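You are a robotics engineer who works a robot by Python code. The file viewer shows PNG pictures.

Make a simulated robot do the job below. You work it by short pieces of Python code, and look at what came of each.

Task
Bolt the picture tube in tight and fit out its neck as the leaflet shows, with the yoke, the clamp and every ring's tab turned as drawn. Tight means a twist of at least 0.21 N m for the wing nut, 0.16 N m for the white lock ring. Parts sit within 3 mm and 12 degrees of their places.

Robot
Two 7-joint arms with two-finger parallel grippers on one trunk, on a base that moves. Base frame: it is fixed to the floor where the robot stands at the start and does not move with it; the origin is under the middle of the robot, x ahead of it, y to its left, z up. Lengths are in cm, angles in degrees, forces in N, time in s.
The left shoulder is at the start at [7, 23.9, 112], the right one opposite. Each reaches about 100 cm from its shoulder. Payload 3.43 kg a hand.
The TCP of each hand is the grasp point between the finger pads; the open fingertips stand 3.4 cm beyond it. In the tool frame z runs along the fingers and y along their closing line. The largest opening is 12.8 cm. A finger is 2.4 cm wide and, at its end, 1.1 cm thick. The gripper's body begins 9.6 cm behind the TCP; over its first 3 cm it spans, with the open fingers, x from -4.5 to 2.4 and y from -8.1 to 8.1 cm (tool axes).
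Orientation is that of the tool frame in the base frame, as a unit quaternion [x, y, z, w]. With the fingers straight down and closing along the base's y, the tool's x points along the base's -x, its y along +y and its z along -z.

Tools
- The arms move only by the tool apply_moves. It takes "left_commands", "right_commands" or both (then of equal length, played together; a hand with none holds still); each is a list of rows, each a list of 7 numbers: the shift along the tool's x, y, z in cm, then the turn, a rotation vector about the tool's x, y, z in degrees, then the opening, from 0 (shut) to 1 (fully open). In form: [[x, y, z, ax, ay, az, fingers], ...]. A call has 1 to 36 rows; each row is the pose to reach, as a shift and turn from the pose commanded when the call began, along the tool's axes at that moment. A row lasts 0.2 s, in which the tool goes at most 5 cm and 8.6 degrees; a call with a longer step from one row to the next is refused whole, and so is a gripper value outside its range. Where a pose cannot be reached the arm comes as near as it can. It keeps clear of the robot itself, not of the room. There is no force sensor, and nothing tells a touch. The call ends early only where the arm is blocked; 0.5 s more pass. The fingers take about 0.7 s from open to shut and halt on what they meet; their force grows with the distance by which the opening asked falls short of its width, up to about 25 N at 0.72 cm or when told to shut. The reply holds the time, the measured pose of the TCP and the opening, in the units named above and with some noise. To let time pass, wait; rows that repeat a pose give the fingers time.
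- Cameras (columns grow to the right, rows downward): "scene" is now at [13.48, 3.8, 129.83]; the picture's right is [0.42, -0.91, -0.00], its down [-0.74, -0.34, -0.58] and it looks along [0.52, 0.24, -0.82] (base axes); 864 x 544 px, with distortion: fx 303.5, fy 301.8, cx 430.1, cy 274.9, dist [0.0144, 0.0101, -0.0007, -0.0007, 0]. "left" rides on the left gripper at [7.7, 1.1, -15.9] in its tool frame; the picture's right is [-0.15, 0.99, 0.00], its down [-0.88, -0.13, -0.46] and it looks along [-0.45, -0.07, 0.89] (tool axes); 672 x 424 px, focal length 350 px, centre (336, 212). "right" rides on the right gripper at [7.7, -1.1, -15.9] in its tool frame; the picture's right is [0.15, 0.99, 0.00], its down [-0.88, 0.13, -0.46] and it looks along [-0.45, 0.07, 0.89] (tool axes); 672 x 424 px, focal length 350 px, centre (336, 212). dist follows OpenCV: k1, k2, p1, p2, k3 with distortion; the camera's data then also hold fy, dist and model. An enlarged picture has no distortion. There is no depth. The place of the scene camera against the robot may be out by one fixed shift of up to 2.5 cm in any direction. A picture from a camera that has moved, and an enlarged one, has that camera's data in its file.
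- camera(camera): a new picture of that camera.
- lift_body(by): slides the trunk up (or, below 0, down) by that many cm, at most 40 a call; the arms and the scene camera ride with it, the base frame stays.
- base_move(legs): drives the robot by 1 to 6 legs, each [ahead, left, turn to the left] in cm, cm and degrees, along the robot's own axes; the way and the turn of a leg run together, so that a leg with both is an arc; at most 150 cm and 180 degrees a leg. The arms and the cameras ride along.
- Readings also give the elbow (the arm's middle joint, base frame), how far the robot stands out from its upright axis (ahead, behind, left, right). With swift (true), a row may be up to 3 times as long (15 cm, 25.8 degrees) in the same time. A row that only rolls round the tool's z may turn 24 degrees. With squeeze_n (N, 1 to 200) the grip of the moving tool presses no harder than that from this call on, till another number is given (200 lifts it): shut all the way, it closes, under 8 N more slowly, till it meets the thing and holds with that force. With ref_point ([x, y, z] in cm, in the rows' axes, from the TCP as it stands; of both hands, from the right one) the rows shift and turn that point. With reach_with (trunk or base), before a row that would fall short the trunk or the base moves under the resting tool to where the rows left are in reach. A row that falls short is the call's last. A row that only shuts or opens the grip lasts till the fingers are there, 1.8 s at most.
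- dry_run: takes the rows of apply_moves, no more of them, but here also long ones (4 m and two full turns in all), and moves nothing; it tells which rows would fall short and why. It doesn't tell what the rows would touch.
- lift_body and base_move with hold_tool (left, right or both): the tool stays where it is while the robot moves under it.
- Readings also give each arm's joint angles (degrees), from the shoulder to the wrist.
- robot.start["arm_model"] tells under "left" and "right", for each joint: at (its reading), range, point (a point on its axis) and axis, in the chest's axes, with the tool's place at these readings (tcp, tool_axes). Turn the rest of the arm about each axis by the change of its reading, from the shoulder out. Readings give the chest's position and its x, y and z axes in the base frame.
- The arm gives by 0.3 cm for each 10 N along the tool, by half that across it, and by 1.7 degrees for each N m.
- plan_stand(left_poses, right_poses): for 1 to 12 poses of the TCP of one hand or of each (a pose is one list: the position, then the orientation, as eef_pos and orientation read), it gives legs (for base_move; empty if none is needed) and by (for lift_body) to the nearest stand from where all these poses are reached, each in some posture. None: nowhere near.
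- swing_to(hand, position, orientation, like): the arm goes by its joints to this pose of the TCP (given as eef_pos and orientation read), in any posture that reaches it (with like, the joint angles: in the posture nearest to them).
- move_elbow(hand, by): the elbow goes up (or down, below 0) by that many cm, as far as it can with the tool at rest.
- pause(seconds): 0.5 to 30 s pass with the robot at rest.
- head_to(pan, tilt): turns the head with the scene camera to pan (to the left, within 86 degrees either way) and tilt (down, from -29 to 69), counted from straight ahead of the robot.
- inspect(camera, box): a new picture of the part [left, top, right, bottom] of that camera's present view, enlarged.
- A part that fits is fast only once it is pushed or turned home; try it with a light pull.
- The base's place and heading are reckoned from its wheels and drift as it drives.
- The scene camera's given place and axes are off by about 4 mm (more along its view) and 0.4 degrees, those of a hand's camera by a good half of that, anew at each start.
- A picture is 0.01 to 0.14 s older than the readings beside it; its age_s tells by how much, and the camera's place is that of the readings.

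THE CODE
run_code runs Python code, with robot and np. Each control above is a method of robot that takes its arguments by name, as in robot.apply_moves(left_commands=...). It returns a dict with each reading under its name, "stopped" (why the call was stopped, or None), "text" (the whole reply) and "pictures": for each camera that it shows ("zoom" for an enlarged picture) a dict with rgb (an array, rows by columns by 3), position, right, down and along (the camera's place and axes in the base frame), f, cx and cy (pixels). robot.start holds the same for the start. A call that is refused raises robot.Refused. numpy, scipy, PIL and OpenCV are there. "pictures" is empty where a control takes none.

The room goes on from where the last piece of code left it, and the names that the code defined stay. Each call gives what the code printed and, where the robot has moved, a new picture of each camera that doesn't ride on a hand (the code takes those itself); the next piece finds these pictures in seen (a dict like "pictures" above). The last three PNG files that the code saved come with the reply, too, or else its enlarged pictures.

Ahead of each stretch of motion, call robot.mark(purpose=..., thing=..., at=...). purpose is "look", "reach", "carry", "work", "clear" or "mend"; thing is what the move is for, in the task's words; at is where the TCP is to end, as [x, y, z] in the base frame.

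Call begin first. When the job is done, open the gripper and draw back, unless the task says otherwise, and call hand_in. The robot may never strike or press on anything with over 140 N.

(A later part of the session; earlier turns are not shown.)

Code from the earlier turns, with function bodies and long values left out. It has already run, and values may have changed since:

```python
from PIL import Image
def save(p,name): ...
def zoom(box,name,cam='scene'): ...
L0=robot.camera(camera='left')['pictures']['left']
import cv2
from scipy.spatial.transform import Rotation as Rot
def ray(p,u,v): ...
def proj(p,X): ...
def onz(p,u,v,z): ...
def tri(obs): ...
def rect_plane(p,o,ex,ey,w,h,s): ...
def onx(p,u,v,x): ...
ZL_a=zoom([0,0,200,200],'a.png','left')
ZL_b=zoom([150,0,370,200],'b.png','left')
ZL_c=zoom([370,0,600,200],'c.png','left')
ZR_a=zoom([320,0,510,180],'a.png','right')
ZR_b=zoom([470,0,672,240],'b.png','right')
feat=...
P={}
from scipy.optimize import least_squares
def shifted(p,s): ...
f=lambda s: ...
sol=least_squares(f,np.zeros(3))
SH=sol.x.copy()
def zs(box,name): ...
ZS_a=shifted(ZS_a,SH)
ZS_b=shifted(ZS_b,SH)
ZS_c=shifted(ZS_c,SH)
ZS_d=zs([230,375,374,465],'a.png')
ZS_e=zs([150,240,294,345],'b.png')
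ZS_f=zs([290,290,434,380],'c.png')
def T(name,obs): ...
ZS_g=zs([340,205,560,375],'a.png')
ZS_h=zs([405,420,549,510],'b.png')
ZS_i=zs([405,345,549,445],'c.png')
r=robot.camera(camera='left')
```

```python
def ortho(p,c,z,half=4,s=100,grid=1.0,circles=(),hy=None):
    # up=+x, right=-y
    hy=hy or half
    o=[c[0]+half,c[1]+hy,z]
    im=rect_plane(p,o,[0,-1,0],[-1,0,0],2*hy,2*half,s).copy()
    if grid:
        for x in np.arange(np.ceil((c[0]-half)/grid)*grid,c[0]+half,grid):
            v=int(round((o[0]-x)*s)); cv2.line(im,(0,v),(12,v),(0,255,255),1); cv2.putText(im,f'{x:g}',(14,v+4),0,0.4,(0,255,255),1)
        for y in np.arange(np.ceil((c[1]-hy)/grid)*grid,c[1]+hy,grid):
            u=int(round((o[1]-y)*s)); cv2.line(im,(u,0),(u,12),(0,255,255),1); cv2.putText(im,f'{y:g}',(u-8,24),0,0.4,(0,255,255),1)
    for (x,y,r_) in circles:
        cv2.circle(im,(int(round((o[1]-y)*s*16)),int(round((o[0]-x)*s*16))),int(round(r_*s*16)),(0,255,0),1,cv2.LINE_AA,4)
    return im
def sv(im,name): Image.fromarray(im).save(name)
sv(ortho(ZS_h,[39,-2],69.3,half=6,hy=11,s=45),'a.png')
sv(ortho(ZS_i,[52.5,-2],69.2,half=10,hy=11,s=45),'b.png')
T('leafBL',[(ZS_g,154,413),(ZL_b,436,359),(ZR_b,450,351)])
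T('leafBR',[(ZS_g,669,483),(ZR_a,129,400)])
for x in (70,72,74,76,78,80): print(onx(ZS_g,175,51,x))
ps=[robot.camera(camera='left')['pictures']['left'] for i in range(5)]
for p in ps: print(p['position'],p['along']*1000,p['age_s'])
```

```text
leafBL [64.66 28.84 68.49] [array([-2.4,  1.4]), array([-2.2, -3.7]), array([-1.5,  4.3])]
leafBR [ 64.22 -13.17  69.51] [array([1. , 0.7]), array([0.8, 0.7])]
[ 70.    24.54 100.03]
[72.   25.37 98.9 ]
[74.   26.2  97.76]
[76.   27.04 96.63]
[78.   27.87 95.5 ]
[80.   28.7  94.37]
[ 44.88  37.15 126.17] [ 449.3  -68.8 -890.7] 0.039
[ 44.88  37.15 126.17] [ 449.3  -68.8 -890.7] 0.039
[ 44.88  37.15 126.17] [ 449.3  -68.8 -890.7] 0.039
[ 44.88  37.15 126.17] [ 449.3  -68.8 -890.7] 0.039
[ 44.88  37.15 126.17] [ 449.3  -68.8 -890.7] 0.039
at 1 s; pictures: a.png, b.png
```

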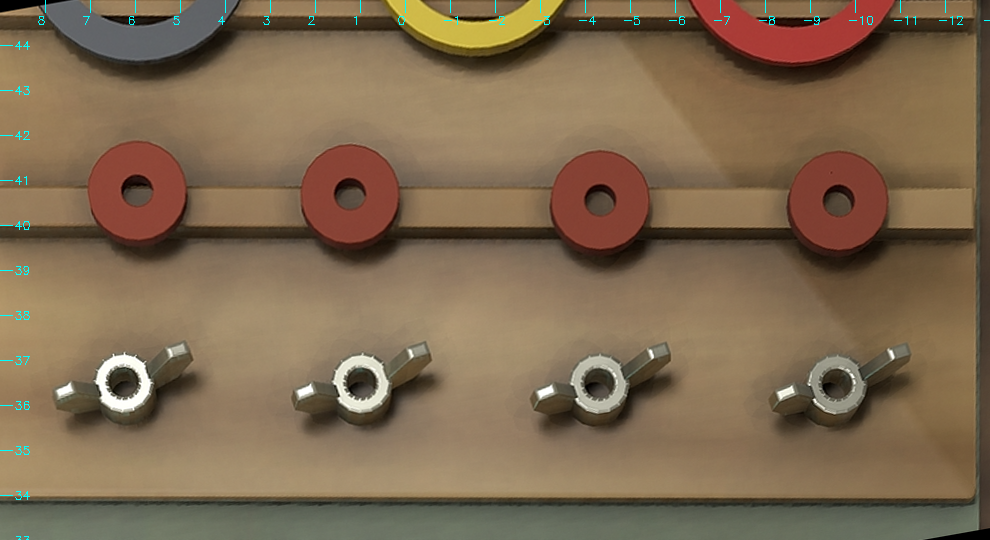

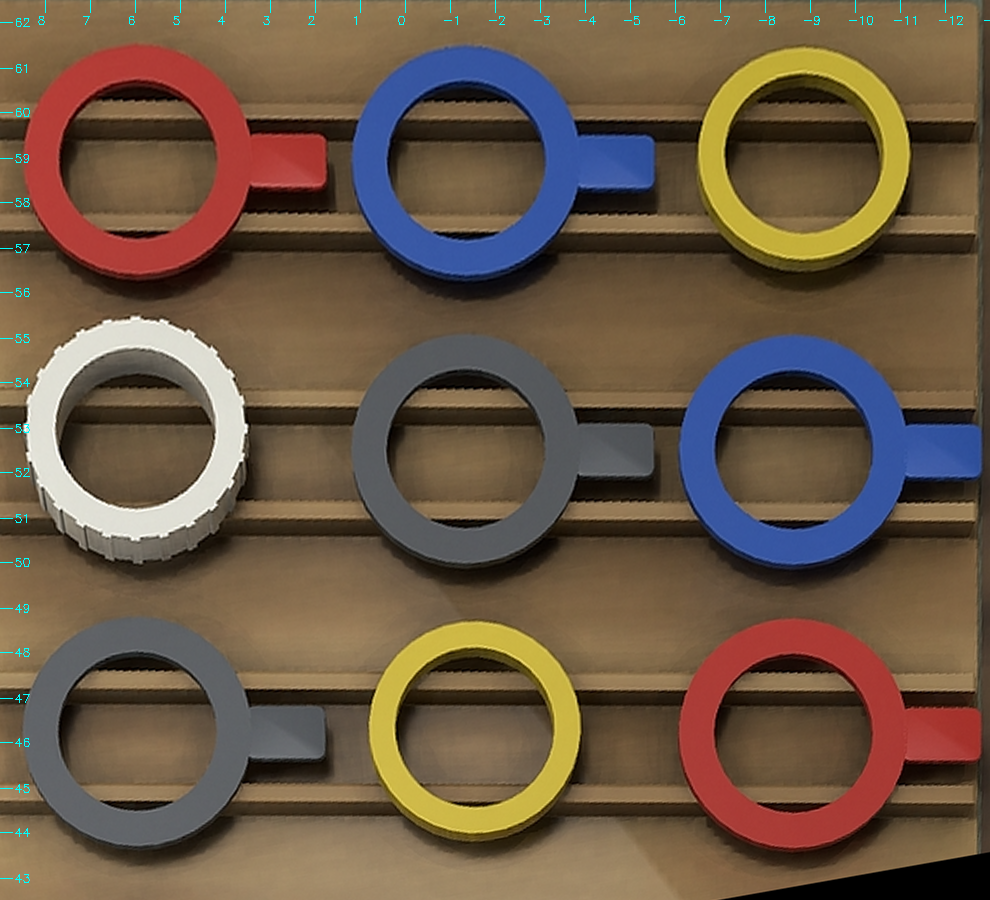

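```python
LAST=r0=dict(robot.start)
def tool_R(q): return Rot.from_quat(q).as_matrix()
Za=zoom([170,150,282,221],'a.png','left');Zb=zoom([420,115,532,186],'b.png','left')
CAMT=dict(position=np.array([7.7,1.1,-15.9]))
# camera in tool frame from the start readings
R0t=tool_R(robot.start['left_orientation']);p0=np.array(robot.start['left_eef_pos'])
print(robot.start['left_orientation'],robot.start['left_eef_pos'])
print(R0t.T@(L0['position']-p0),R0t.T@L0['right']*1000,R0t.T@L0['down']*1000,R0t.T@L0['along']*1000)
def incam_tool(p,Rt,pt):
    q=dict(p);q['position']=Rt.T@(p['position']-pt)
    for k in('right','down','along'):q[k]=Rt.T@p[k]
    return q
Lt=incam_tool(L0,R0t,p0)
for Z,s,n in((Za,-1,'a.png'),(Zb,1,'b.png')):
    q=dict(Z);q.update({k:Lt[k] for k in('position','right','down','along')})
    im=Z['rgb'].copy()
    for zz in (3.4,2.4,0):
        pts=np.array([[-1.2,s*6.4,zz],[1.2,s*6.4,zz],[1.2,s*7.5,zz],[-1.2,s*7.5,zz]])
        cv2.polylines(im,[np.round(proj(q,pts)).astype(np.int32)],True,(0,255,0),1)
    sv(im,n)
ZS_k=zoom([640,190,720,280],'c.png')
```

```text
[0.0, 1.0, 0.0, -0.001] [52.44, 35.92, 110.15]
[  7.61   1.24 -16.02] [-146.5   989.2     1.31] [-879.89 -129.7  -457.06] [-451.98  -68.    889.4 ]
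at 1 s; pictures: a.png, b.png, c.png
```

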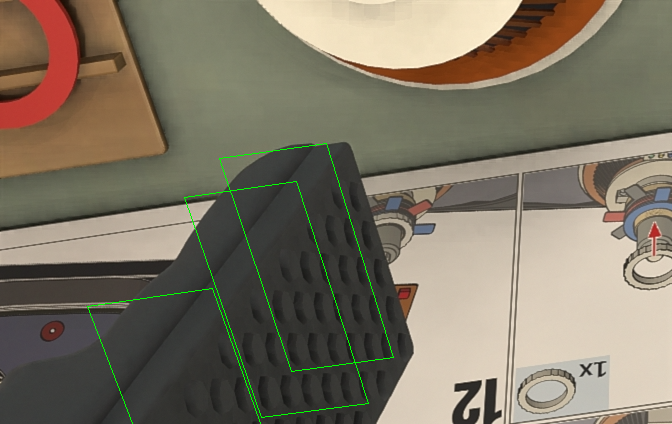

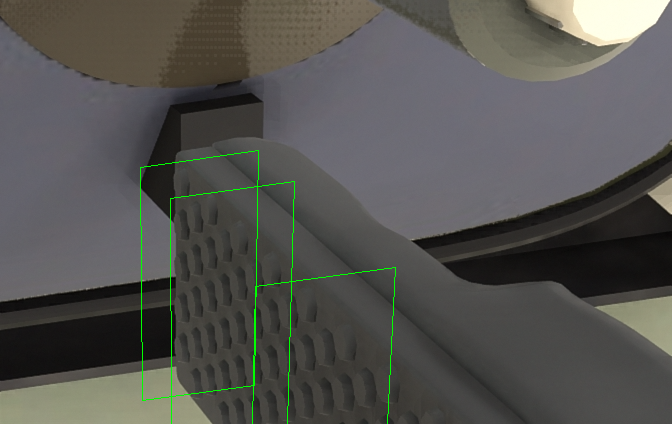

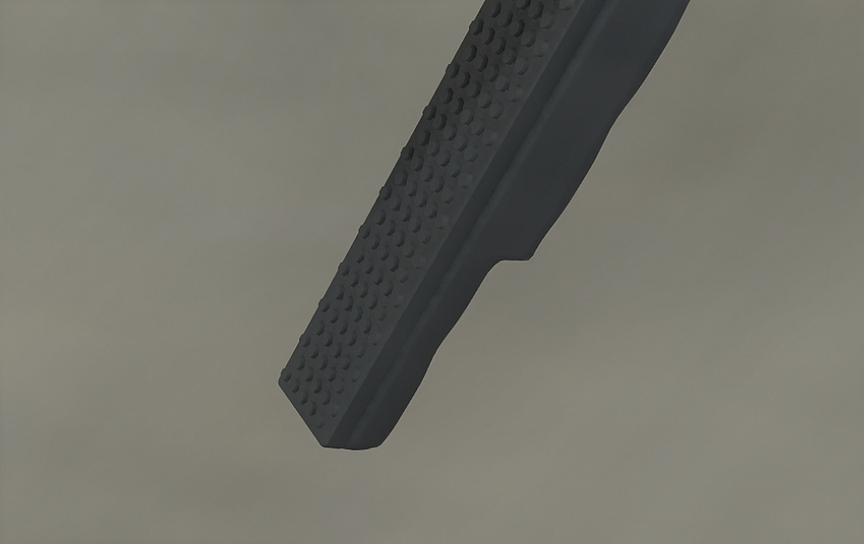

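```python
from scipy.spatial.transform import Slerp
RD=np.array([[-1,0,0],[0,1,0],[0,0,-1.]])
def Ryaw(psi): return Rot.from_euler('z',psi,degrees=True).as_matrix()@RD
def yaw_of(R): 
    M=R@RD.T; return np.degrees(np.arctan2(M[1,0]-M[0,1],M[0,0]+M[1,1]))
def tilt_of(R): return np.degrees(np.array([R[0,2],R[1,2]]))
CMD={'p':np.array([52.45,35.9,110.13]),'R':tool_R([0,1,0,-0.001]),'psi':0.0,'w':12.8}
def row(p,R,w,base=None):
    b=base or CMD
    return list(b['R'].T@(np.array(p)-b['p']))+list(Rot.from_matrix(b['R'].T@R).as_rotvec(degrees=True))+[float(np.clip(w/12.8,0,1))]
for nm,wp in {'w1':[([40.7,5.9,72],90)],'yelB':[([58.9,-8.8,72],90)],'BL':[([45,66,110],45),([65.4,66.4,90],90),([65.4,66.4,78.5],90)],'FL':[([38.3,66.4,78.5],90)],'FR':[([38.3,32.4,78.5],90)],'neck':[([51.9,49.4,112],90),([51.9,49.4,93],90)]}.items():
    d=robot.dry_run(left_commands=[row(p,Ryaw(a),5) for p,a in wp]); print(nm,{k:v for k,v in d.items() if k not in('pictures',)})
```

```text
w1 {'stopped': None, 'text': 'every row is in reach', 'every row is in reach': ''}
yelB {'stopped': None, 'text': 'every row is in reach', 'every row is in reach': ''}
BL {'stopped': None, 'text': 'every row is in reach', 'every row is in reach': ''}
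FL {'stopped': None, 'text': 'every row is in reach', 'every row is in reach': ''}
FR {'stopped': None, 'text': 'every row is in reach', 'every row is in reach': ''}
neck {'stopped': None, 'text': 'every row is in reach', 'every row is in reach': ''}
at 1 s; pictures: scene
```

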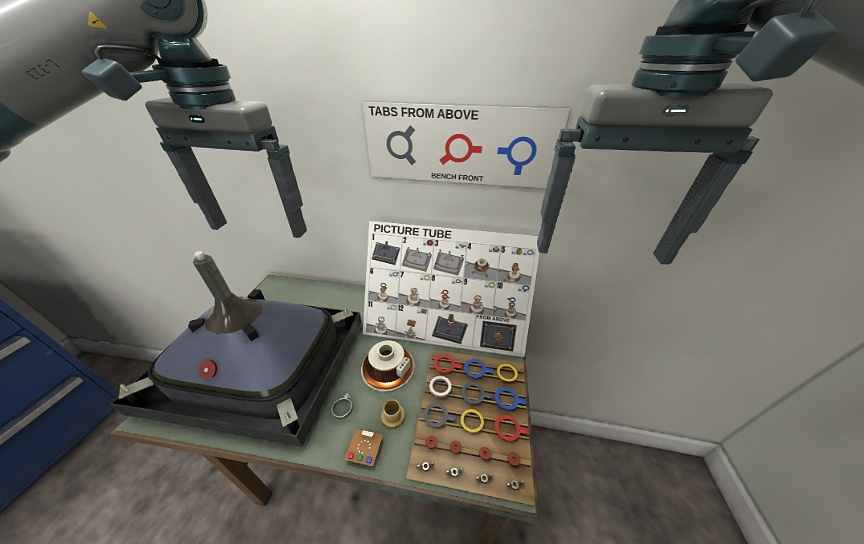

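```python
AM=robot.start['arm_model']['left']
def fk(q,r=None):
    r=r or LAST
    Tm=np.eye(4);pts=[]
    for i in range(7):
        a=np.array(AM['axis'][i],float);a/=np.linalg.norm(a);p=np.array(AM['point'][i])
        pts.append(Tm[:3,:3]@p+Tm[:3,3])
        Rm=Rot.from_rotvec(a*np.radians(q[i]-AM['at'][i])).as_matrix()
        M=np.eye(4);M[:3,:3]=Rm;M[:3,3]=p-Rm@p;Tm=Tm@M
    pts.append(Tm[:3,:3]@np.array(AM['tcp'])+Tm[:3,3])
    C=np.array(r['chest axes']).T
    return np.array(pts)@C.T+np.array(r['chest position'])
def plan(wps,blend=5.0,vmax=4.5,wmax=8.0,vend=0.8,v0=1.5,acc=1.3):
    # wps: list of (pos,psi,width[,vmax]); returns states (x,y,z,psi,w)
    S=[np.r_[CMD['p'],CMD['psi'],CMD['w']]]+[np.r_[w[0],w[1],w[2]].astype(float) for w in wps]
    V=[(w[3] if len(w)>3 else vmax) for w in wps]
    def L(a,b): return max(np.linalg.norm(b[:3]-a[:3]),abs(b[3]-a[3])*4.5/wmax,1e-6)
    pts=[S[0]];vs=[V[0]]
    def seg(a,b,v):
        n=max(2,int(L(a,b)/0.02))
        for t in np.linspace(0,1,n)[1:]: pts.append(a+(b-a)*t);vs.append(v)
    cur=S[0]
    for i in range(1,len(S)):
        if i<len(S)-1:
            l1,l2=L(S[i-1],S[i]),L(S[i],S[i+1]); b=min(blend,0.45*l1,0.45*l2)
            a=S[i]+(S[i-1]-S[i])*b/l1;c=S[i]+(S[i+1]-S[i])*b/l2
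            seg(cur,a,V[i-1])
            for t in np.linspace(0,1,max(3,int(2*b/0.02)))[1:]:
                pts.append((1-t)**2*a+2*t*(1-t)*S[i]+t*t*c);vs.append(V[i-1]*(1-t)+V[i]*t)
            cur=c
        else: seg(cur,S[i],V[i-1])
    pts=np.array(pts);vs=np.array(vs,float)
    ds=np.array([L(pts[i],pts[i+1]) for i in range(len(pts)-1)])
    v=vs.copy();v[0]=min(v[0],v0);v[-1]=min(v[-1],vend)
    for i in range(1,len(v)): v[i]=min(v[i],np.sqrt(v[i-1]**2+2*acc*ds[i-1]))
    for i in range(len(v)-2,-1,-1): v[i]=min(v[i],np.sqrt(v[i+1]**2+2*acc*ds[i]))
    t=np.r_[0,np.cumsum(ds/(0.5*(v[1:]+v[:-1])))]
    n=max(1,int(np.ceil(t[-1])));tt=np.linspace(0,t[-1],n+1)[1:]
    return np.stack([np.interp(tt,t,pts[:,k]) for k in range(5)],1)
LOG=[]
def report(r,pr=True):
    global LAST
    LAST=r;p=np.array(r['left_eef_pos']);R=tool_R(r['left_orientation'])
    dy=(yaw_of(R)-CMD['psi']+180)%360-180
    LOG.append((r['clock'],CMD['p'].copy(),CMD['psi'],p,R,r['left_width'],r['left_joint angles']))
    if pr: print(f"t={r['clock']} pos={p} err={p-CMD['p']} psi={CMD['psi']:.1f} dyaw={dy:.2f} tilt={tilt_of(R)} w={r['left_width']} j={r['left_joint angles']} elbow={r['left_elbow']} chestz={r['chest position'][2]}", ('STOPPED: '+str(r['stopped'])) if r['stopped'] else '')
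    return r
def play(states,right=None,pr=True,**kw):
    states=list(states)
    while states:
        ch,states=states[:36],states[36:]
        rows=[row(s[:3],Ryaw(s[3]),s[4]) for s in ch]
        if right is not None: kw['right_commands']=right
        r=robot.apply_moves(left_commands=rows,**kw)
        s=ch[-1];CMD.update(p=np.array(s[:3]),R=Ryaw(s[3]),psi=float(s[3]),w=float(s[4]))
        report(r,pr)
        if r['stopped']: print(r['text']); raise RuntimeError('stopped')
    return r
def go(wps,hold=0,kw={},**k):
    st=list(plan(wps,**k));st+= [st[-1]]*hold
    return play(st,**kw)
robot.mark(purpose='reach',thing='first washer',at=[40.7,5.9,77])
st=plan([([44,12,92],75,5),([40.7,5.9,77],90,4)],blend=8)
n=len(st);print(n)
e=lambda t:t*t*(3-2*t)
right=[[6*e((i+1)/n),-22*e((i+1)/n),0,0,0,0,1] for i in range(n)]
r=play(st,right=right)
print(r['text'])
H=[]
def snap(name='a.png'):
    p=robot.camera(camera='left')['pictures']['left'];p['r']=LAST;H.append(p);save(p,name);return p
p=snap()
Lt=incam_tool(p,tool_R(r['left_orientation']),np.array(r['left_eef_pos']));print({k:v for k,v in Lt.items() if k not in('rgb','r')})
```

```text
15
t=5.4 pos=[40.73  5.98 77.32] err=[0.03 0.08 0.32] psi=90.0 dyaw=0.00 tilt=[-0.08  0.08] w=4.05 j=[86.3, 23.6, -106.4, 129.7, -104.5, 78.7, 18.1] elbow=[47.28, 38.45, 108.64] chestz=111.98 
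clock: 5.4
left_eef_pos: [40.73, 5.98, 77.32]
left_orientation: [0.707, -0.707, -0.001, 0.0]
left_width: 4.05
left_joint angles: [86.3, 23.6, -106.4, 129.7, -104.5, 78.7, 18.1]
left_elbow: [47.28, 38.45, 108.64]
right_eef_pos: [44.28, -35.62, 113.12]
right_orientation: [0.001, 1.0, 0.0, -0.002]
right_width: 12.83
right_joint angles: [121.6, 63.4, -86.8, 117.6, -61.7, 110.4, -120.3]
right_elbow: [25.91, -60.76, 123.73]
left joints allow a turn about the tool's z of: [200.0, -160.0]
right joints allow a turn about the tool's z of: [310.0, -50.0]
trunk travel left (down, up): [-60.0, 34.0]
robot x, y, heading: [0.02, -0.0, 0.1]
stands out: [55.1, 29.9, 45.6, 68.4]
chest position: [0.41, -0.14, 111.98]
chest axes: [[1.0, 0.0, -0.0035], [0.0, 1.0, 0.0011], [0.0035, -0.0011, 1.0]]
head pan, tilt: [10.0, 38.0]
{'position': array([  7.66,   1.14, -15.89]), 'right': array([-0.14,  0.99,  0.  ]), 'down': array([-0.88, -0.13, -0.46]), 'along': array([-0.45, -0.07,  0.89]), 'f': 350.4, 'cx': 336.0, 'cy': 212.0, 'age_s': 0.037}
at 5 s; pictures: scene, a.png
```

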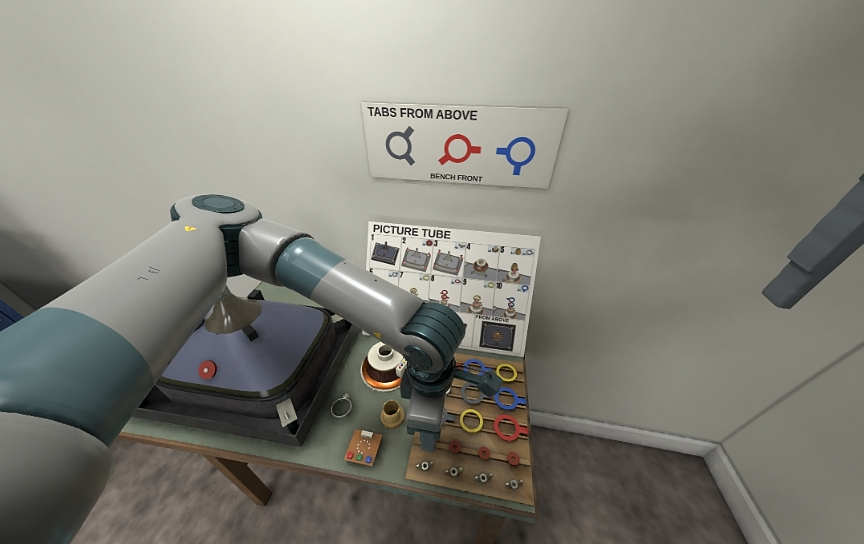

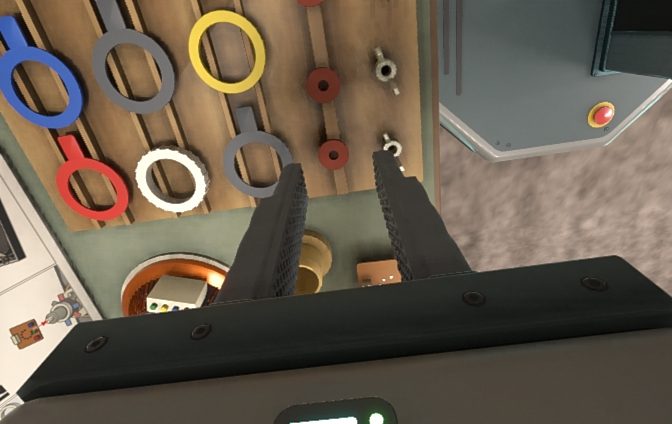

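```python
CMD['p']=np.array(LAST['left_eef_pos'])
def hz(box,name=None):
    p=robot.inspect(camera='left',box=box)['pictures']['zoom'];p['r']=LAST
    if name: save(p,name)
    return p
A1=hz([282,130,394+14,130+80],'a.png');A2=hz([296,45,408,116],'b.png');A3=hz([0,0,336,230],'c.png')
print({k:v for k,v in A1.items() if k not in('rgb','r')})
```

```text
{'position': array([39.61, -1.7 , 93.2 ]), 'right': array([-0.99,  0.14,  0.  ]), 'down': array([0.13, 0.88, 0.46]), 'along': array([ 0.07,  0.45, -0.89]), 'f': 1856.9, 'cx': 288.3, 'cy': 434.6, 'age_s': 0.037}
at 5 s; pictures: a.png, b.png, c.png
```

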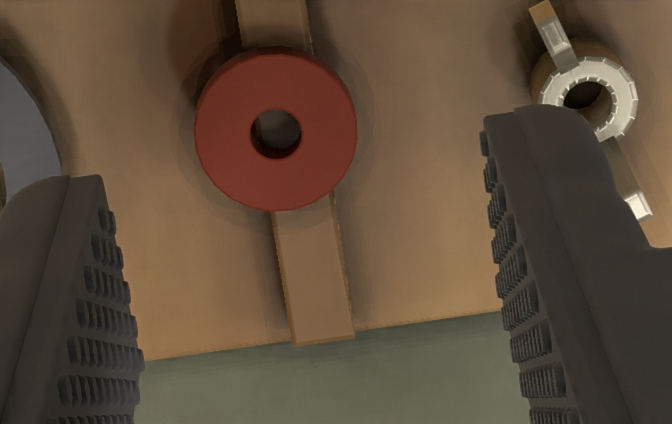

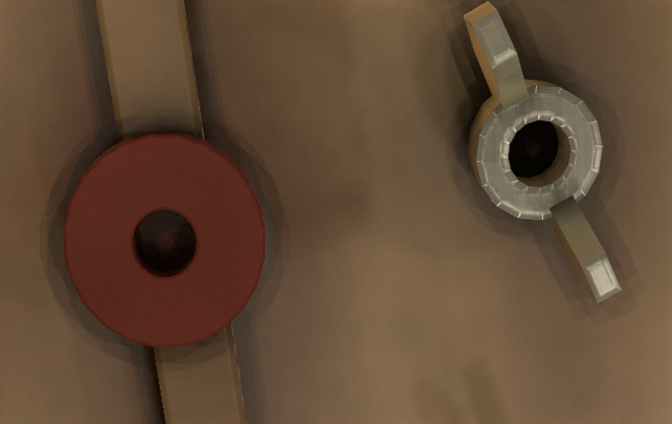

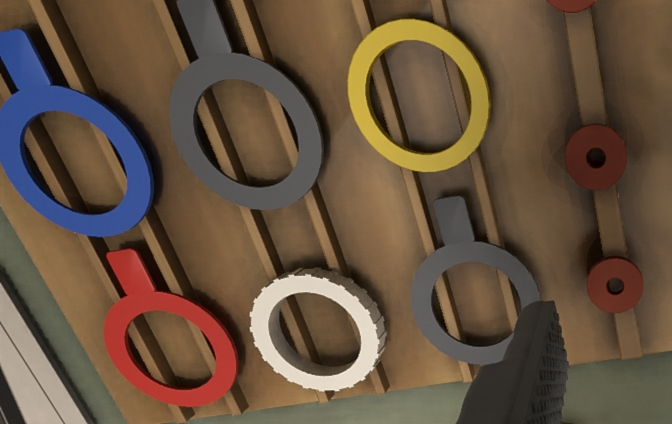

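```python
from scipy.ndimage import map_coordinates,gaussian_filter
def circ_pts(c,r,ang): return np.stack([c[0]+r*np.cos(ang),c[1]+r*np.sin(ang),np.full_like(ang,c[2])],-1)
def fitcirc(p,c,r,win=0.15,arcs=None,fixr=False,it=3,sign=0,n=120,sig=1.0):
    im=gaussian_filter(p['rgb'].astype(float),(sig,sig,0));c=np.array(c,float)
    ang=np.radians(np.arange(0,360,360/n)) if arcs is None else np.concatenate([np.radians(np.arange(a,b,360/n)) for a,b in arcs])
    for k in range(it):
        ds=np.linspace(-win,win,61);E=[];W=[]
        for a in ang:
            X=np.stack([c[0]+(r+ds)*np.cos(a),c[1]+(r+ds)*np.sin(a),np.full_like(ds,c[2])],-1);uv=proj(p,X)
            if uv.min()<1 or uv[:,0].max()>im.shape[1]-2 or uv[:,1].max()>im.shape[0]-2: continue
            pr=np.stack([map_coordinates(im[...,j],[uv[:,1]-.5,uv[:,0]-.5],order=1) for j in range(3)],-1)
            g=np.gradient(pr,axis=0)
            gm=np.linalg.norm(g,axis=1) if sign==0 else np.maximum(sign*g.sum(1),0)
            i=np.argmax(gm[1:-1])+1
            lo,hi=max(i-4,0),min(i+5,len(ds));w=gm[lo:hi]**2+1e-9
            E.append((X[lo:hi]*w[:,None]).sum(0)/w.sum());W.append(gm[i])
        E=np.array(E)
        f=lambda x:np.hypot(E[:,0]-x[0],E[:,1]-x[1])-(r if fixr else x[2])
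        s=least_squares(f,[c[0],c[1],r],loss='cauchy',f_scale=0.012)
        c[:2]=s.x[:2];r=r if fixr else s.x[2];win=max(win*0.6,0.05)
    return c,r,float(np.median(np.abs(s.fun)))
def draw(p,circs,pts=(),col=(0,255,0)):
    im=p['rgb'].copy();a=np.linspace(0,2*np.pi,90)
    for c,r in circs:
        uv=proj(p,circ_pts(c,r,a))-.5;cv2.polylines(im,[np.round(uv*16).astype(np.int32)],False,col,1,cv2.LINE_AA,4)
    for X in pts:
        u,v=proj(p,X)-.5;cv2.drawMarker(im,(int(round(u)),int(round(v))),(255,0,255),cv2.MARKER_CROSS,12,1)
    return im
A0=H[-1]
OBS=[] # (view name, pic, feature, uv)
def addobs(vn,p,k,uv0,r,z,**kw):
    c=onz(p,*uv0,z);c,rr,e=fitcirc(p,c,r,**kw);OBS.append((vn,p,k,proj(p,c)));print(vn,k,c,round(rr,3),round(e,3));return c,rr
rad={'w':1.1,'g':2.5,'y':2.3,'r':2.5,'b':2.5}
cs=[]
for k,uv in (('greyA',(475,302)),('yelA',(419,95)),('greyB',(248,131)),('blueA',(72,160)),('redB',(171,348))): cs.append(addobs('A',A3,k,uv,rad[k[0]],69.2,win=0.2))
sv(draw(A3,cs),'a.png')
c1=addobs('A',A1,'w1',(276,131),1.1,69.3);c2=addobs('A',A2,'w2',(164,240),1.1,69.3)
sv(draw(A1,[c1]),'b.png')
cs=[]
for k in ('greyA','yelA','redA','greyB','blueA','redB','blueB','yelB','w1','w2','w3','w4'):
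    cs.append(addobs('L0',ZL_a,k,feat[k][0],rad[k[0]],69.3,win=0.25))
    addobs('R0',ZR_a,k,feat[k][1],rad[k[0]],69.3,win=0.25)
    pz=ZS_h if k[0]=='w' else ZS_i
    addobs('S1',pz,k,proj(pz,onz(ZS_a,*feat[k][2],69.3)),rad[k[0]],69.3,win=0.2)
sv(draw(ZL_a,cs),'c.png')
```

```text
A greyA [46.37  5.97 69.2 ] 2.535 0.013
A yelA [46.5  -1.49 69.2 ] 2.36 0.007
A greyB [52.74 -1.25 69.2 ] 2.551 0.01
A blueA [59.16 -1.2  69.2 ] 2.555 0.009
A redB [59.08  6.09 69.2 ] 2.549 0.009
A w1 [40.88  5.95 69.3 ] 1.091 0.004
A w2 [40.85  1.22 69.3 ] 1.094 0.003
L0 greyA [46.46  5.97 69.3 ] 2.548 0.022
R0 greyA [46.03  5.95 69.3 ] 2.539 0.017
S1 greyA [46.19  5.93 69.3 ] 2.539 0.008
L0 yelA [46.53 -1.7  69.3 ] 2.374 0.015
R0 yelA [46.04 -1.5  69.3 ] 2.347 0.015
S1 yelA [46.28 -1.56 69.3 ] 2.343 0.006
L0 redA [46.54 -8.71 69.3 ] 2.561 0.025
R0 redA [46.   -8.62 69.3 ] 2.543 0.013
S1 redA [46.15 -8.62 69.3 ] 2.539 0.007
L0 greyB [52.81 -1.3  69.3 ] 2.564 0.021
R0 greyB [52.29 -1.35 69.3 ] 2.541 0.017
S1 greyB [52.46 -1.36 69.3 ] 2.539 0.007
L0 blueA [52.86 -8.66 69.3 ] 2.575 0.024
R0 blueA [52.28 -8.62 69.3 ] 2.553 0.017
S1 blueA [52.43 -8.64 69.3 ] 2.539 0.009
L0 redB [59.17  6.09 69.3 ] 2.544 0.021
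R0 redB [58.69  5.91 69.3 ] 2.534 0.021
S1 redB [58.87  5.91 69.3 ] 2.542 0.011
L0 blueB [59.22 -1.26 69.3 ] 2.565 0.021
R0 blueB [58.66 -1.36 69.3 ] 2.554 0.013
S1 blueB [58.84 -1.37 69.3 ] 2.541 0.011
L0 yelB [59.35 -8.96 69.3 ] 2.371 0.023
R0 yelB [58.72 -8.81 69.3 ] 2.358 0.018
S1 yelB [59.   -8.86 69.3 ] 2.347 0.007
L0 w1 [40.92  5.83 69.3 ] 1.096 0.018
R0 w1 [40.53  6.03 69.3 ] 1.087 0.02
S1 w1 [40.77  5.95 69.3 ] 1.098 0.008
L0 w2 [40.89  1.05 69.3 ] 1.102 0.018
R0 w2 [40.46  1.29 69.3 ] 1.092 0.018
S1 w2 [40.7   1.22 69.3 ] 1.096 0.007
L0 w3 [40.79 -4.57 69.3 ] 1.089 0.017
R0 w3 [40.32 -4.28 69.3 ] 1.097 0.016
S1 w3 [40.56 -4.34 69.3 ] 1.095 0.007
L0 w4 [40.83 -9.93 69.3 ] 1.105 0.024
R0 w4 [40.31 -9.58 69.3 ] 1.093 0.017
S1 w4 [40.55 -9.65 69.3 ] 1.097 0.007
at 5 s; pictures: a.png, b.png, c.png
```

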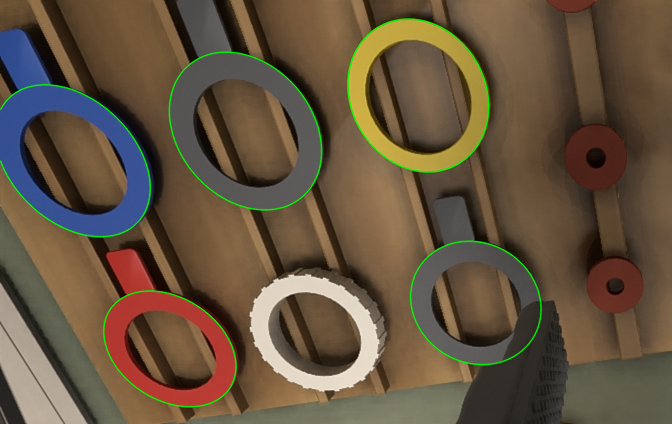

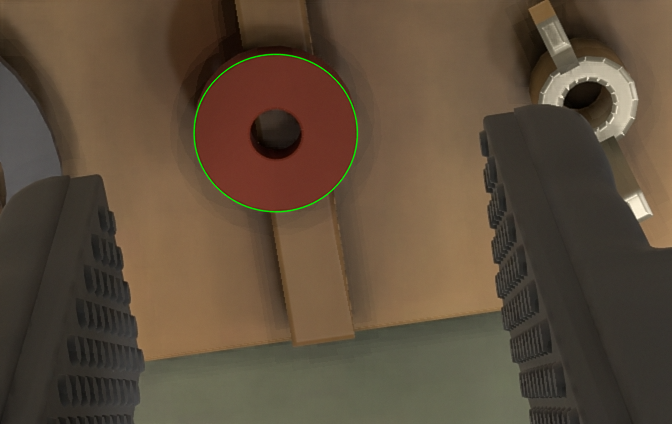

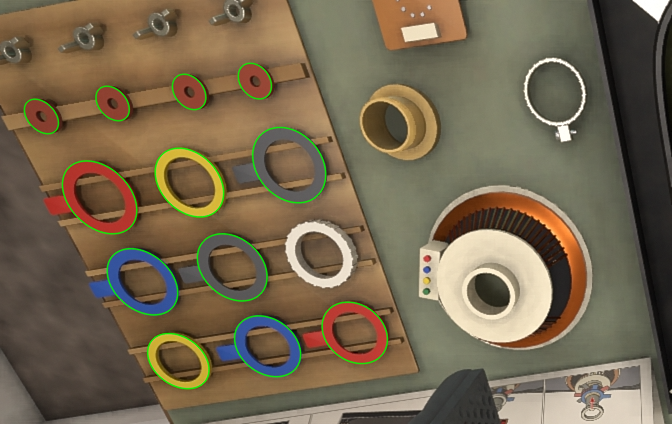

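```python
OBS=[(vn,p,('blueB' if (vn=='A' and k=='blueA') else k),uv) for vn,p,k,uv in OBS]
CT=np.array([7.66,1.14,-15.89]);CR=np.stack([Lt['right'],Lt['down'],Lt['along']],1)
def camR(p): return np.stack([p['right'],p['down'],p['along']],1)
def corr(p,m,v=None):
    q=dict(p);R=camR(p);pos=np.array(p['position'])+R@m[:3];R2=R@Rot.from_rotvec(m[3:6],degrees=True).as_matrix()
    if v is not None:
        Q=Rot.from_rotvec(v[3:6],degrees=True).as_matrix();tcp=np.array(p['position'])-(R@CR.T)@CT
        pos=tcp+v[:3]+Q@(pos-tcp);R2=Q@R2
    q.update(position=pos,right=R2[:,0],down=R2[:,1],along=R2[:,2]);return q
def toolcam(p):
    q=dict(p);q.update(position=CT,right=CR[:,0],down=CR[:,1],along=CR[:,2]);return q
FT=[(Za,12.81,1,-1,(347,143)),(Za,12.81,-1,-1,(413,352)),(Zb,12.81,1,1,(175,152)),(Zb,12.81,-1,1,(176,372)),(A1,4.05,1,-1,(101,175)),(A1,4.05,1,1,(484,117))]
CAMOF={'L0':'L','R0':'R','S1':'S','A':'L'}
def bundle(pr=True):
    global ML,MR,MS,VW,PF,FG
    fs=sorted({o[2] for o in OBS});vs=sorted({o[0] for o in OBS})
    x0=np.r_[np.zeros(18),1.17,0.05,3.4,np.zeros(6*len(vs)),np.concatenate([P[k] for k in fs])]
    def un(x): return {'L':x[:6],'R':x[6:12],'S':x[12:18]},x[18:21],{v:x[21+6*i:27+6*i] for i,v in enumerate(vs)},{k:x[21+6*len(vs)+3*i:24+6*len(vs)+3*i] for i,k in enumerate(fs)}
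    def f(x):
        M,g,V,F=un(x);res=[]
        for vn,p,k,uv in OBS:
            cam=CAMOF.get(vn,vn[0] if vn[0] in 'SR' else 'L')
            q=corr(p,M[cam],V[vn]);res+=list((proj(q,F[k])-uv)/(p['f']*0.0006))
        for p,w,sx,sy,uv in FT:
            res+=list((proj(corr(toolcam(p),M['L']),[sx*g[0],sy*(w/2+g[1]),g[2]])-uv)/(p['f']*0.0012))
        res+=list(M['L']/[.2,.2,.25,.25,.25,.25])+list(M['R']/[.2,.2,.25,.25,.25,.25])+list(M['S']/[1,1,1,.4,.4,.4])
        res+=list((g-[1.17,.05,3.4])/[.05,.08,.04])
        for v in vs: res+=list(V[v]/[.03,.03,.03,.08,.08,.08])
        return np.array(res)
    s=least_squares(f,x0,loss='soft_l1',f_scale=2);M,FG,VW,PF=un(s.x);ML,MR,MS=M['L'],M['R'],M['S']
    sd=np.sqrt(np.diag(np.linalg.inv(s.jac.T@s.jac)))
    P.update({k:v.copy() for k,v in PF.items()})
    if pr:
        print('ML',ML,sd[:6]);print('MR',MR);print('MS',MS);print('finger',FG,'rms',np.sqrt(np.mean(s.fun**2)))
        print('FT res',s.fun[2*len(OBS):2*len(OBS)+2*len(FT)])
        for v in vs: print(v,VW[v])
        SD=un(sd)[3]
        for k in fs: print(k,PF[k],SD[k])
bundle()
```

```text
ML [-0.29  0.15 -0.13 -0.28  0.18  0.73] [0.05 0.05 0.09 0.13 0.12 0.1 ]
MR [ 0.    0.22 -0.02 -0.3  -0.01  0.07]
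MS [-0.18 -0.31  0.11  0.01  0.06  0.05]
finger [1.15 0.08 3.41] rms 0.4133657806993441
FT res [ 0.07  0.11 -0.25 -1.35  0.34 -0.01  0.55  1.39 -0.18 -0.12 -1.18  0.01]
A [-0.01 -0.    0.    0.   -0.01 -0.02]
L0 [ 0.01  0.   -0.01  0.03 -0.02  0.05]
R0 [ 0.    0.    0.    0.   -0.02 -0.01]
S1 [ 0.  0.  0. -0.  0. -0.]
blueA [52.83 -8.51 69.23] [0.06 0.06 0.14]
blueB [59.27 -1.22 69.24] [0.06 0.05 0.13]
greyA [46.59  6.13 69.24] [0.04 0.05 0.12]
greyB [52.87 -1.21 69.23] [0.05 0.05 0.13]
redA [46.53 -8.49 69.19] [0.05 0.06 0.14]
redB [59.3   6.09 69.23] [0.05 0.05 0.12]
w1 [41.06  6.14 69.42] [0.04 0.05 0.12]
w2 [40.99  1.4  69.41] [0.04 0.05 0.13]
w3 [40.85 -4.16 69.39] [0.04 0.05 0.14]
w4 [40.83 -9.47 69.38] [0.05 0.06 0.15]
yelA [46.58 -1.39 69.41] [0.04 0.04 0.13]
yelB [59.27 -8.72 69.45] [0.06 0.07 0.15]
at 5 s; pictures: none, as the robot has not moved
```

```python
def fkJ(q,r=None):
    r=r or LAST
    Tm=np.eye(4);pts=[];ax=[]
    for i in range(7):
        a=np.array(AM['axis'][i],float);a/=np.linalg.norm(a);p=np.array(AM['point'][i])
        pts.append(Tm[:3,:3]@p+Tm[:3,3]);ax.append(Tm[:3,:3]@a)
        Rm=Rot.from_rotvec(a*np.radians(q[i]-AM['at'][i])).as_matrix()
        M=np.eye(4);M[:3,:3]=Rm;M[:3,3]=p-Rm@p;Tm=Tm@M
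    C=np.array(r['chest axes']).T;c=np.array(r['chest position'])
    tcp=C@(Tm[:3,:3]@np.array(AM['tcp'])+Tm[:3,3])+c;Rt=C@Tm[:3,:3]@np.array(AM['tool_axes']).T
    pts=np.array(pts)@C.T+c;ax=np.array(ax)@C.T
    J=np.vstack([np.cross(ax,tcp-pts).T,30*ax.T])
    return tcp,Rt,J,pts
def simik(q,states,r=None):
    q=np.array(q,float);out=[]
    for s in states:
        for it in range(6):
            t,Rt,J,pts=fkJ(q,r);e=np.r_[s[:3]-t,30*Rot.from_matrix(Ryaw(s[3])@Rt.T).as_rotvec()]
            q=q+np.degrees(J.T@np.linalg.solve(J@J.T+0.5*np.eye(6),e))
        out.append((q.copy(),pts))
    return out
def segd(a,b,c,d):
    t=np.linspace(0,1,40)[:,None];A=a+(b-a)*t;B=c+(d-c)*t
    return np.linalg.norm(A[:,None]-B[None],axis=2).min()
NK=np.array([52.1,49.5,100.7])
def clr(pts): return min(segd(pts[i],pts[i+1],NK,NK-[0,0,12]) for i in (2,3,4,5))
o=simik(robot.start['left_joint angles'],st);print(o[-1][0],o[-1][1][3],LAST['left_joint angles'],fkJ(LAST['left_joint angles'])[0])
for nm,wp in {'w1':[([41,6,72],90,3)],'FR':[([38.5,32.5,85],90,3),([38.5,32.5,78.3],90,3)],'BR':[([50,20,85],90,3),([65.6,32.5,85],90,3),([65.6,32.5,78.3],90,3)],'FL':[([35,32,88],90,3),([35,66.5,88],90,3),([38.5,66.5,78.3],90,3)],'BL':[([35,32,88],90,3),([35,66.5,88],90,3),([65.6,66.5,85],90,3),([65.6,66.5,78.3],90,3)],'yoke':[([56.3,19.3,76],90,3)]}.items():
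    o=simik(LAST['left_joint angles'],plan(wp));print(nm,o[-1][0],o[-1][1][3],'min clr',min(clr(x[1]) for x in o),'end',clr(o[-1][1]))
```

```text
[  78.06   25.38  -97.7   128.76 -106.46   86.81   14.55] [ 46.1   39.16 103.39] [86.3, 23.6, -106.4, 129.7, -104.5, 78.7, 18.1] [40.31  5.87 77.47]
w1 [  81.28   23.51 -109.9   125.3  -110.55   75.96   15.74] [ 46.84  37.99 104.87] min clr 13.32280454469197 end 13.32280454469197
FR [  91.87   68.09 -113.64  138.54 -106.25   75.06  -17.57] [ 25.77  62.33 111.45] min clr 13.132274781332434 end 18.597369542705486
BR [  89.67   45.12 -105.61   87.4   -89.4    74.12  -47.78] [ 39.42  51.84 111.07] min clr 7.852100144752978 end 7.852100144752978
FL [ 102.18   95.97 -116.87  101.11  -94.06   75.8   -84.08] [  5.76  66.62 110.38] min clr 13.364095612695499 end 21.767479909018363
BL [  88.03   54.59 -109.56   44.83  -75.34   74.47 -101.6 ] [ 34.25  56.84 110.11] min clr 13.360276866556521 end 15.023245491330798
yoke [  88.36   38.89 -107.73  107.43  -97.01   72.45  -20.2 ] [ 42.22  48.19 110.13] min clr 11.282989302187207 end 11.282989302187207
at 5 s; pictures: none, as the robot has not moved
```

```python
def grip(w=0,n=1,**kw):
    s=np.r_[CMD['p'],CMD['psi'],w]
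    return play([s]*n,**kw)
robot.mark(purpose='reach',thing='first washer',at=[41.06,6.14,72.2])
st=list(plan([([41.06,6.14,74.5],90,3.1),([41.06,6.14,72.2],90,3.1)],blend=1,vmax=1.8,vend=0.5))
st+=[st[-1],np.r_[st[-1][:4],0]]
play(st,squeeze_n=12)
B1=hz([282,150,408,230],'a.png');snap('b.png')
```

```text
t=7.4 pos=[41.04  6.19 72.13] err=[-0.02  0.05 -0.07] psi=90.0 dyaw=0.00 tilt=[ 0.16 -0.16] w=2.16 j=[81.9, 23.4, -110.1, 126.2, -110.6, 76.1, 16.8] elbow=[47.13, 37.95, 105.21] chestz=111.86
at 7 s; pictures: scene, a.png, b.png
```

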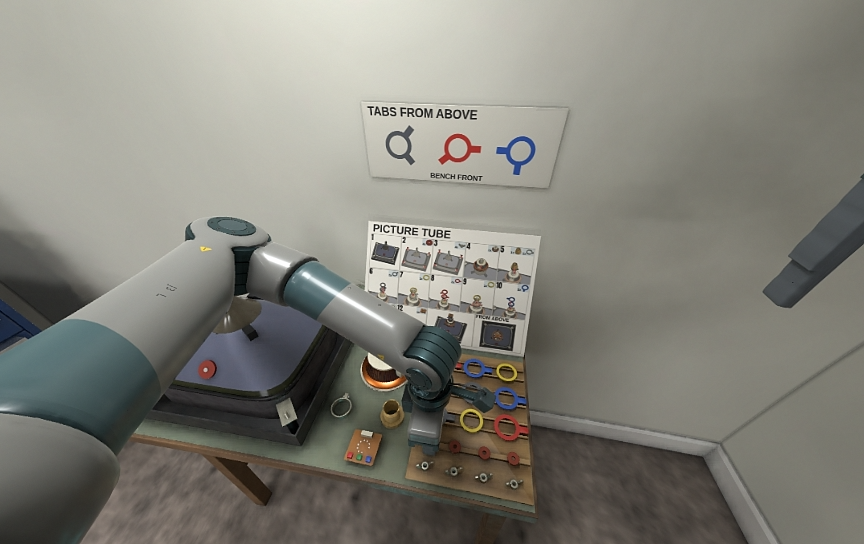

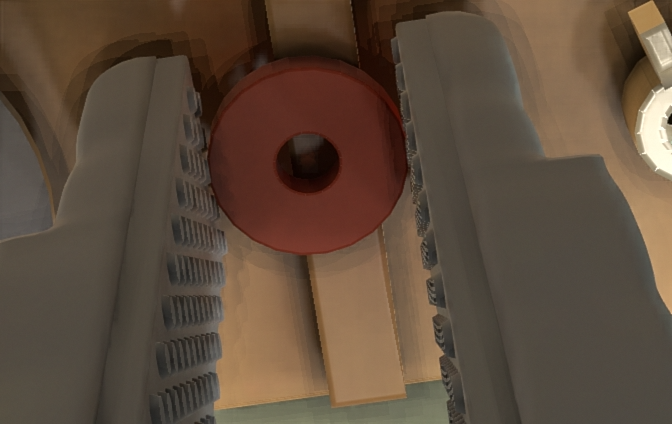

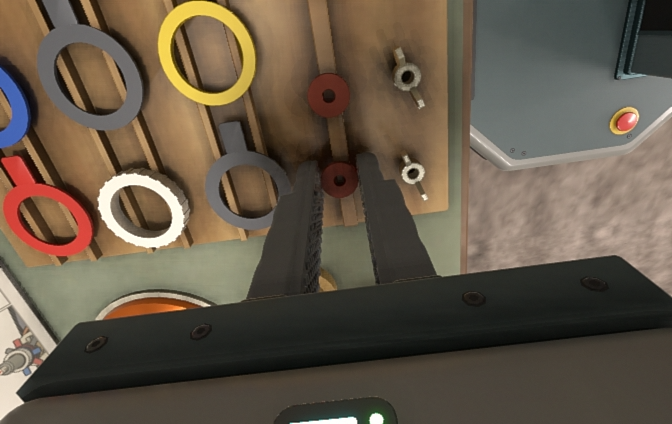

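```python
def C(p): 
    q=corr(p,ML);return q
def toolpose(p):
    R=camR(p)@CR.T;return np.array(p['position'])-R@CT,R
def TC(p): return corr(toolcam(p),ML)   # camera in the tool frame
def auto(vn,p,k,r,M=None,**kw):
    q=corr(p,ML if M is None else M);c,rr,e=fitcirc(q,P[k],r,**kw);OBS.append((vn,p,k,proj(q,c)));print(vn,k,c,c-P[k],round(rr,3),round(e,3));return c,rr
B2=hz([280,60,392,131]);B3=hz([0,0,336,260])
auto('B',B2,'w2',1.1)
cs=[auto('B',B3,k,r_) for k,r_ in (('greyA',2.55),('yelA',2.35),('greyB',2.55),('redB',2.55))]
FT+=[(B1,2.16,1,-1,(186,56)),(B1,2.16,1,1,(396,23))]
bundle()
c,rr,e=fitcirc(C(B1),P['w1'],1.1);c2,r2,e2=fitcirc(C(B1),P['w1'],0.35,win=0.08)
t,Rt=toolpose(B1);print(c,rr,c2,r2,Rt.T@(c-t),Rt.T@(c2-t))
sv(draw(C(B1),[(c,rr),(c2,r2),(c-[0,0,.4],rr),(c2-[0,0,.4],r2)]),'a.png')
N1=hz([360,140,472,211],'b.png');N2=hz([356,40,468,111],'c.png')
```

```text
B w2 [40.92  1.46 69.41] [-0.07  0.06  0.  ] 1.103 0.004
B greyA [46.52  6.19 69.24] [-0.06  0.06  0.  ] 2.555 0.011
B yelA [46.51 -1.33 69.41] [-0.06  0.05  0.  ] 2.352 0.005
B greyB [52.81 -1.16 69.23] [-0.06  0.05  0.  ] 2.554 0.01
B redB [59.27  6.14 69.23] [-0.04  0.05  0.  ] 2.557 0.009
ML [-0.31  0.16 -0.13 -0.27  0.21  0.75] [0.04 0.05 0.07 0.12 0.11 0.09]
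MR [ 0.02  0.21 -0.02 -0.28 -0.    0.1 ]
MS [-0.19 -0.31  0.11  0.    0.07  0.08]
finger [1.15 0.08 3.41] rms 0.4251884867039511
FT res [ 0.2   0.13 -0.11 -1.28  0.43 -0.14  0.64  1.29 -0.07 -0.16 -0.98 -0.09 -0.29 -0.09 -0.2   0.4 ]
A [-0.04  0.02  0.01  0.03 -0.01 -0.03]
B [ 0.03 -0.02 -0.01 -0.01  0.01  0.01]
L0 [ 0.   -0.   -0.    0.02 -0.01  0.03]
R0 [ 0.    0.    0.    0.01 -0.02 -0.01]
S1 [ 0.  0.  0.  0.  0. -0.]
blueA [52.79 -8.48 69.24] [0.05 0.05 0.12]
blueB [59.23 -1.2  69.25] [0.05 0.05 0.11]
greyA [46.55  6.15 69.26] [0.03 0.04 0.1 ]
greyB [52.83 -1.18 69.24] [0.05 0.04 0.11]
redA [46.5  -8.46 69.2 ] [0.05 0.05 0.13]
redB [59.26  6.11 69.24] [0.05 0.05 0.1 ]
w1 [41.03  6.17 69.44] [0.03 0.04 0.1 ]
w2 [40.95  1.43 69.42] [0.03 0.04 0.11]
w3 [40.81 -4.14 69.41] [0.04 0.04 0.12]
w4 [40.79 -9.44 69.39] [0.05 0.05 0.13]
yelA [46.54 -1.36 69.43] [0.04 0.04 0.11]
yelB [59.22 -8.69 69.46] [0.06 0.06 0.13]
[41.07  6.16 69.44] 1.1491870433830298 [41.07  6.22 69.44] 0.3500915826903298 [-0.01  0.    2.8 ] [-0.07  0.    2.8 ]
at 7 s; pictures: a.png, b.png, c.png
```

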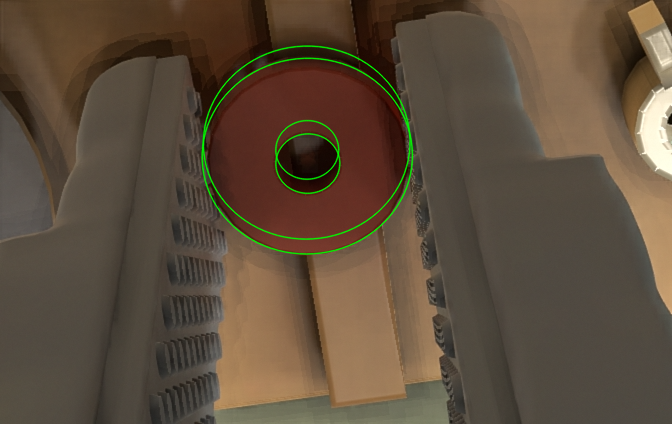

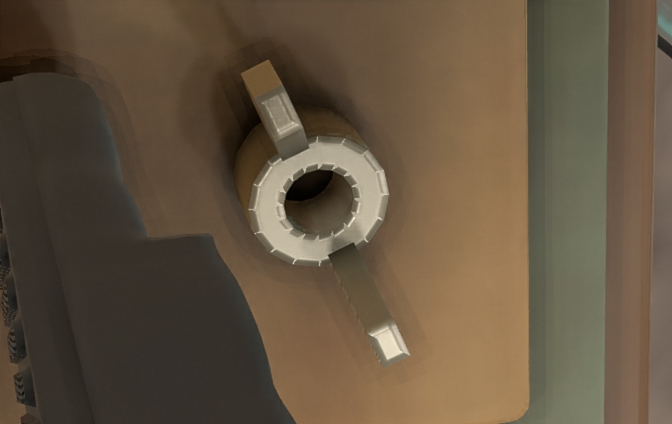

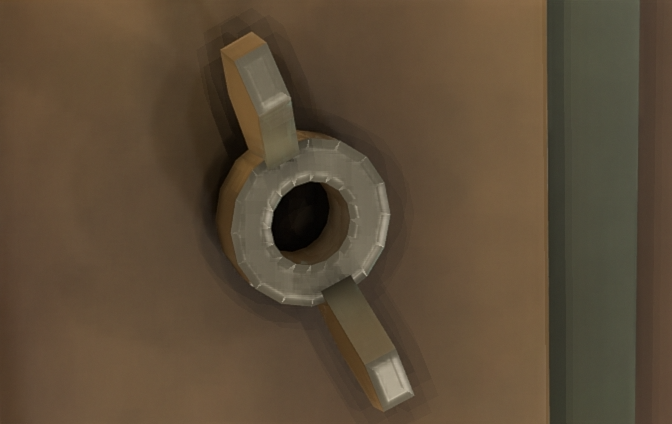

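```python
def CS(p): return corr(p,MS)
for nm in ('cap',):
    print(tri([(CS(ZS_e),313,70),(C(ZL_c),416,238)]))
print(tri([(CS(ZS_f),331,108),(C(ZL_b),478.5,398),(corr(ZR_b,MR),527,403)]))
for z in (76.5,77): print(z,onz(CS(ZS_d),333,225,z),onz(CS(ZS_c),147,371,z),onz(C(ZL_c),483,329,z),onz(CS(ZS_f),331,108,z))
robot.mark(purpose='carry',thing='washer onto the front right stud',at=[38.5,32.7,78.4])
go([([41.06,6.14,80],90,0),([38.6,26,84.5],90,0),([38.5,32.6,84.5],90,0)],blend=4)
snap('a.png');C1=hz([282,120,408,200],'b.png')
```

```text
(array([ 52.11,  49.3 , 101.03]), [array([-1.3,  0.2]), array([-0.9,  0.9])])
(array([65.79, 32.48, 77.16]), [array([-1.1,  1. ]), array([-0.4,  1. ]), array([-0.1, -0.1])])
76.5 [38.71 32.94 76.5 ] [38.74 67.13 76.5 ] [66.19 66.62 76.5 ] [66.48 32.83 76.5 ]
77 [38.49 32.65 77.  ] [38.53 66.54 77.  ] [65.98 66.32 77.  ] [66.02 32.55 77.  ]
t=10.8 pos=[38.2  32.46 84.32] err=[-0.3  -0.14 -0.18] psi=90.0 dyaw=0.00 tilt=[0.16 0.  ] w=2.15 j=[98.2, 69.9, -107.9, 142.0, -96.7, 81.4, -17.9] elbow=[24.75, 62.84, 113.54] chestz=111.94
at 11 s; pictures: scene, a.png, b.png
```

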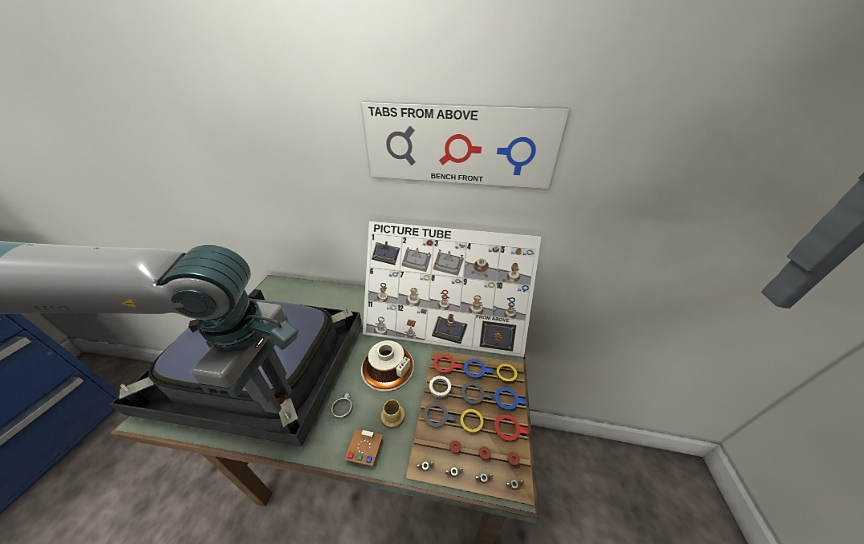

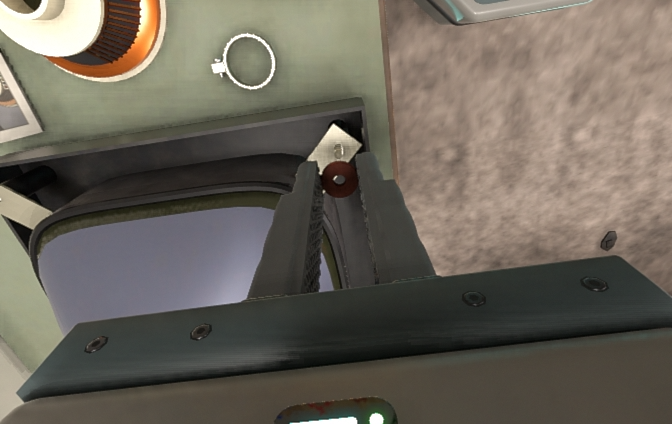

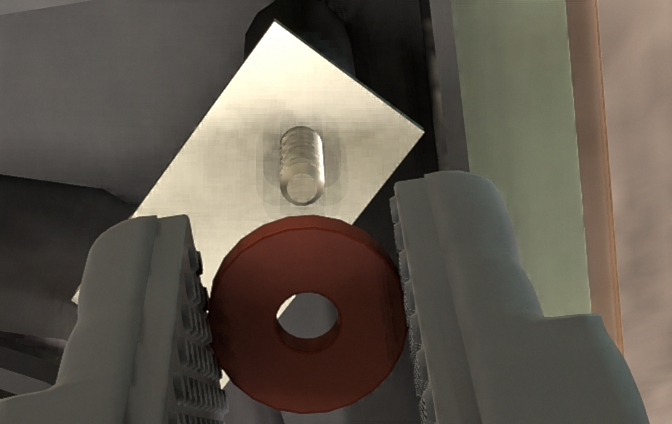

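```python
C1b=hz([282,120,408,200],'b.png');print(toolpose(C1)[0],toolpose(C1b)[0])
print(tri([(CS(ZS_d),333,225),(C(C1b),301,188)]))
print(tri([(CS(ZS_d),318,311),(C(C1b),424,131)]),tri([(CS(ZS_d),405,265),(C(C1b),275,20)]))
print(tri([(CS(ZS_d),348,256),(C(C1b),301,146)]))
S2=zoom([250,370,322,440],'a.png')
def crop(im,c,h=60,s=6):
    u,v=int(c[0]),int(c[1]);return cv2.resize(im[v-h:v+h,u-h:u+h],None,fx=s,fy=s,interpolation=cv2.INTER_CUBIC)
sv(np.hstack([crop(C1b['rgb'],(301,170),50,5),crop(ZS_d['rgb'],(340,240),50,5)]),'c.png')
```

```text
[38.34 32.51 84.52] [38.34 32.51 84.52]
(array([38.35, 32.48, 77.33]), [array([-0.5,  0. ]), array([-0.7, -0.9])])
(array([36.6 , 32.54, 75.48]), [array([-0.5,  0. ]), array([-0.6, -0.9])]) (array([38.41, 30.73, 75.35]), [array([-0.5,  0.1]), array([-0.9, -0.9])])
(array([38.31, 32.5 , 75.52]), [array([ 0.5, -0.2]), array([0.5, 0.6])])
at 11 s; pictures: b.png, a.png, c.png
```

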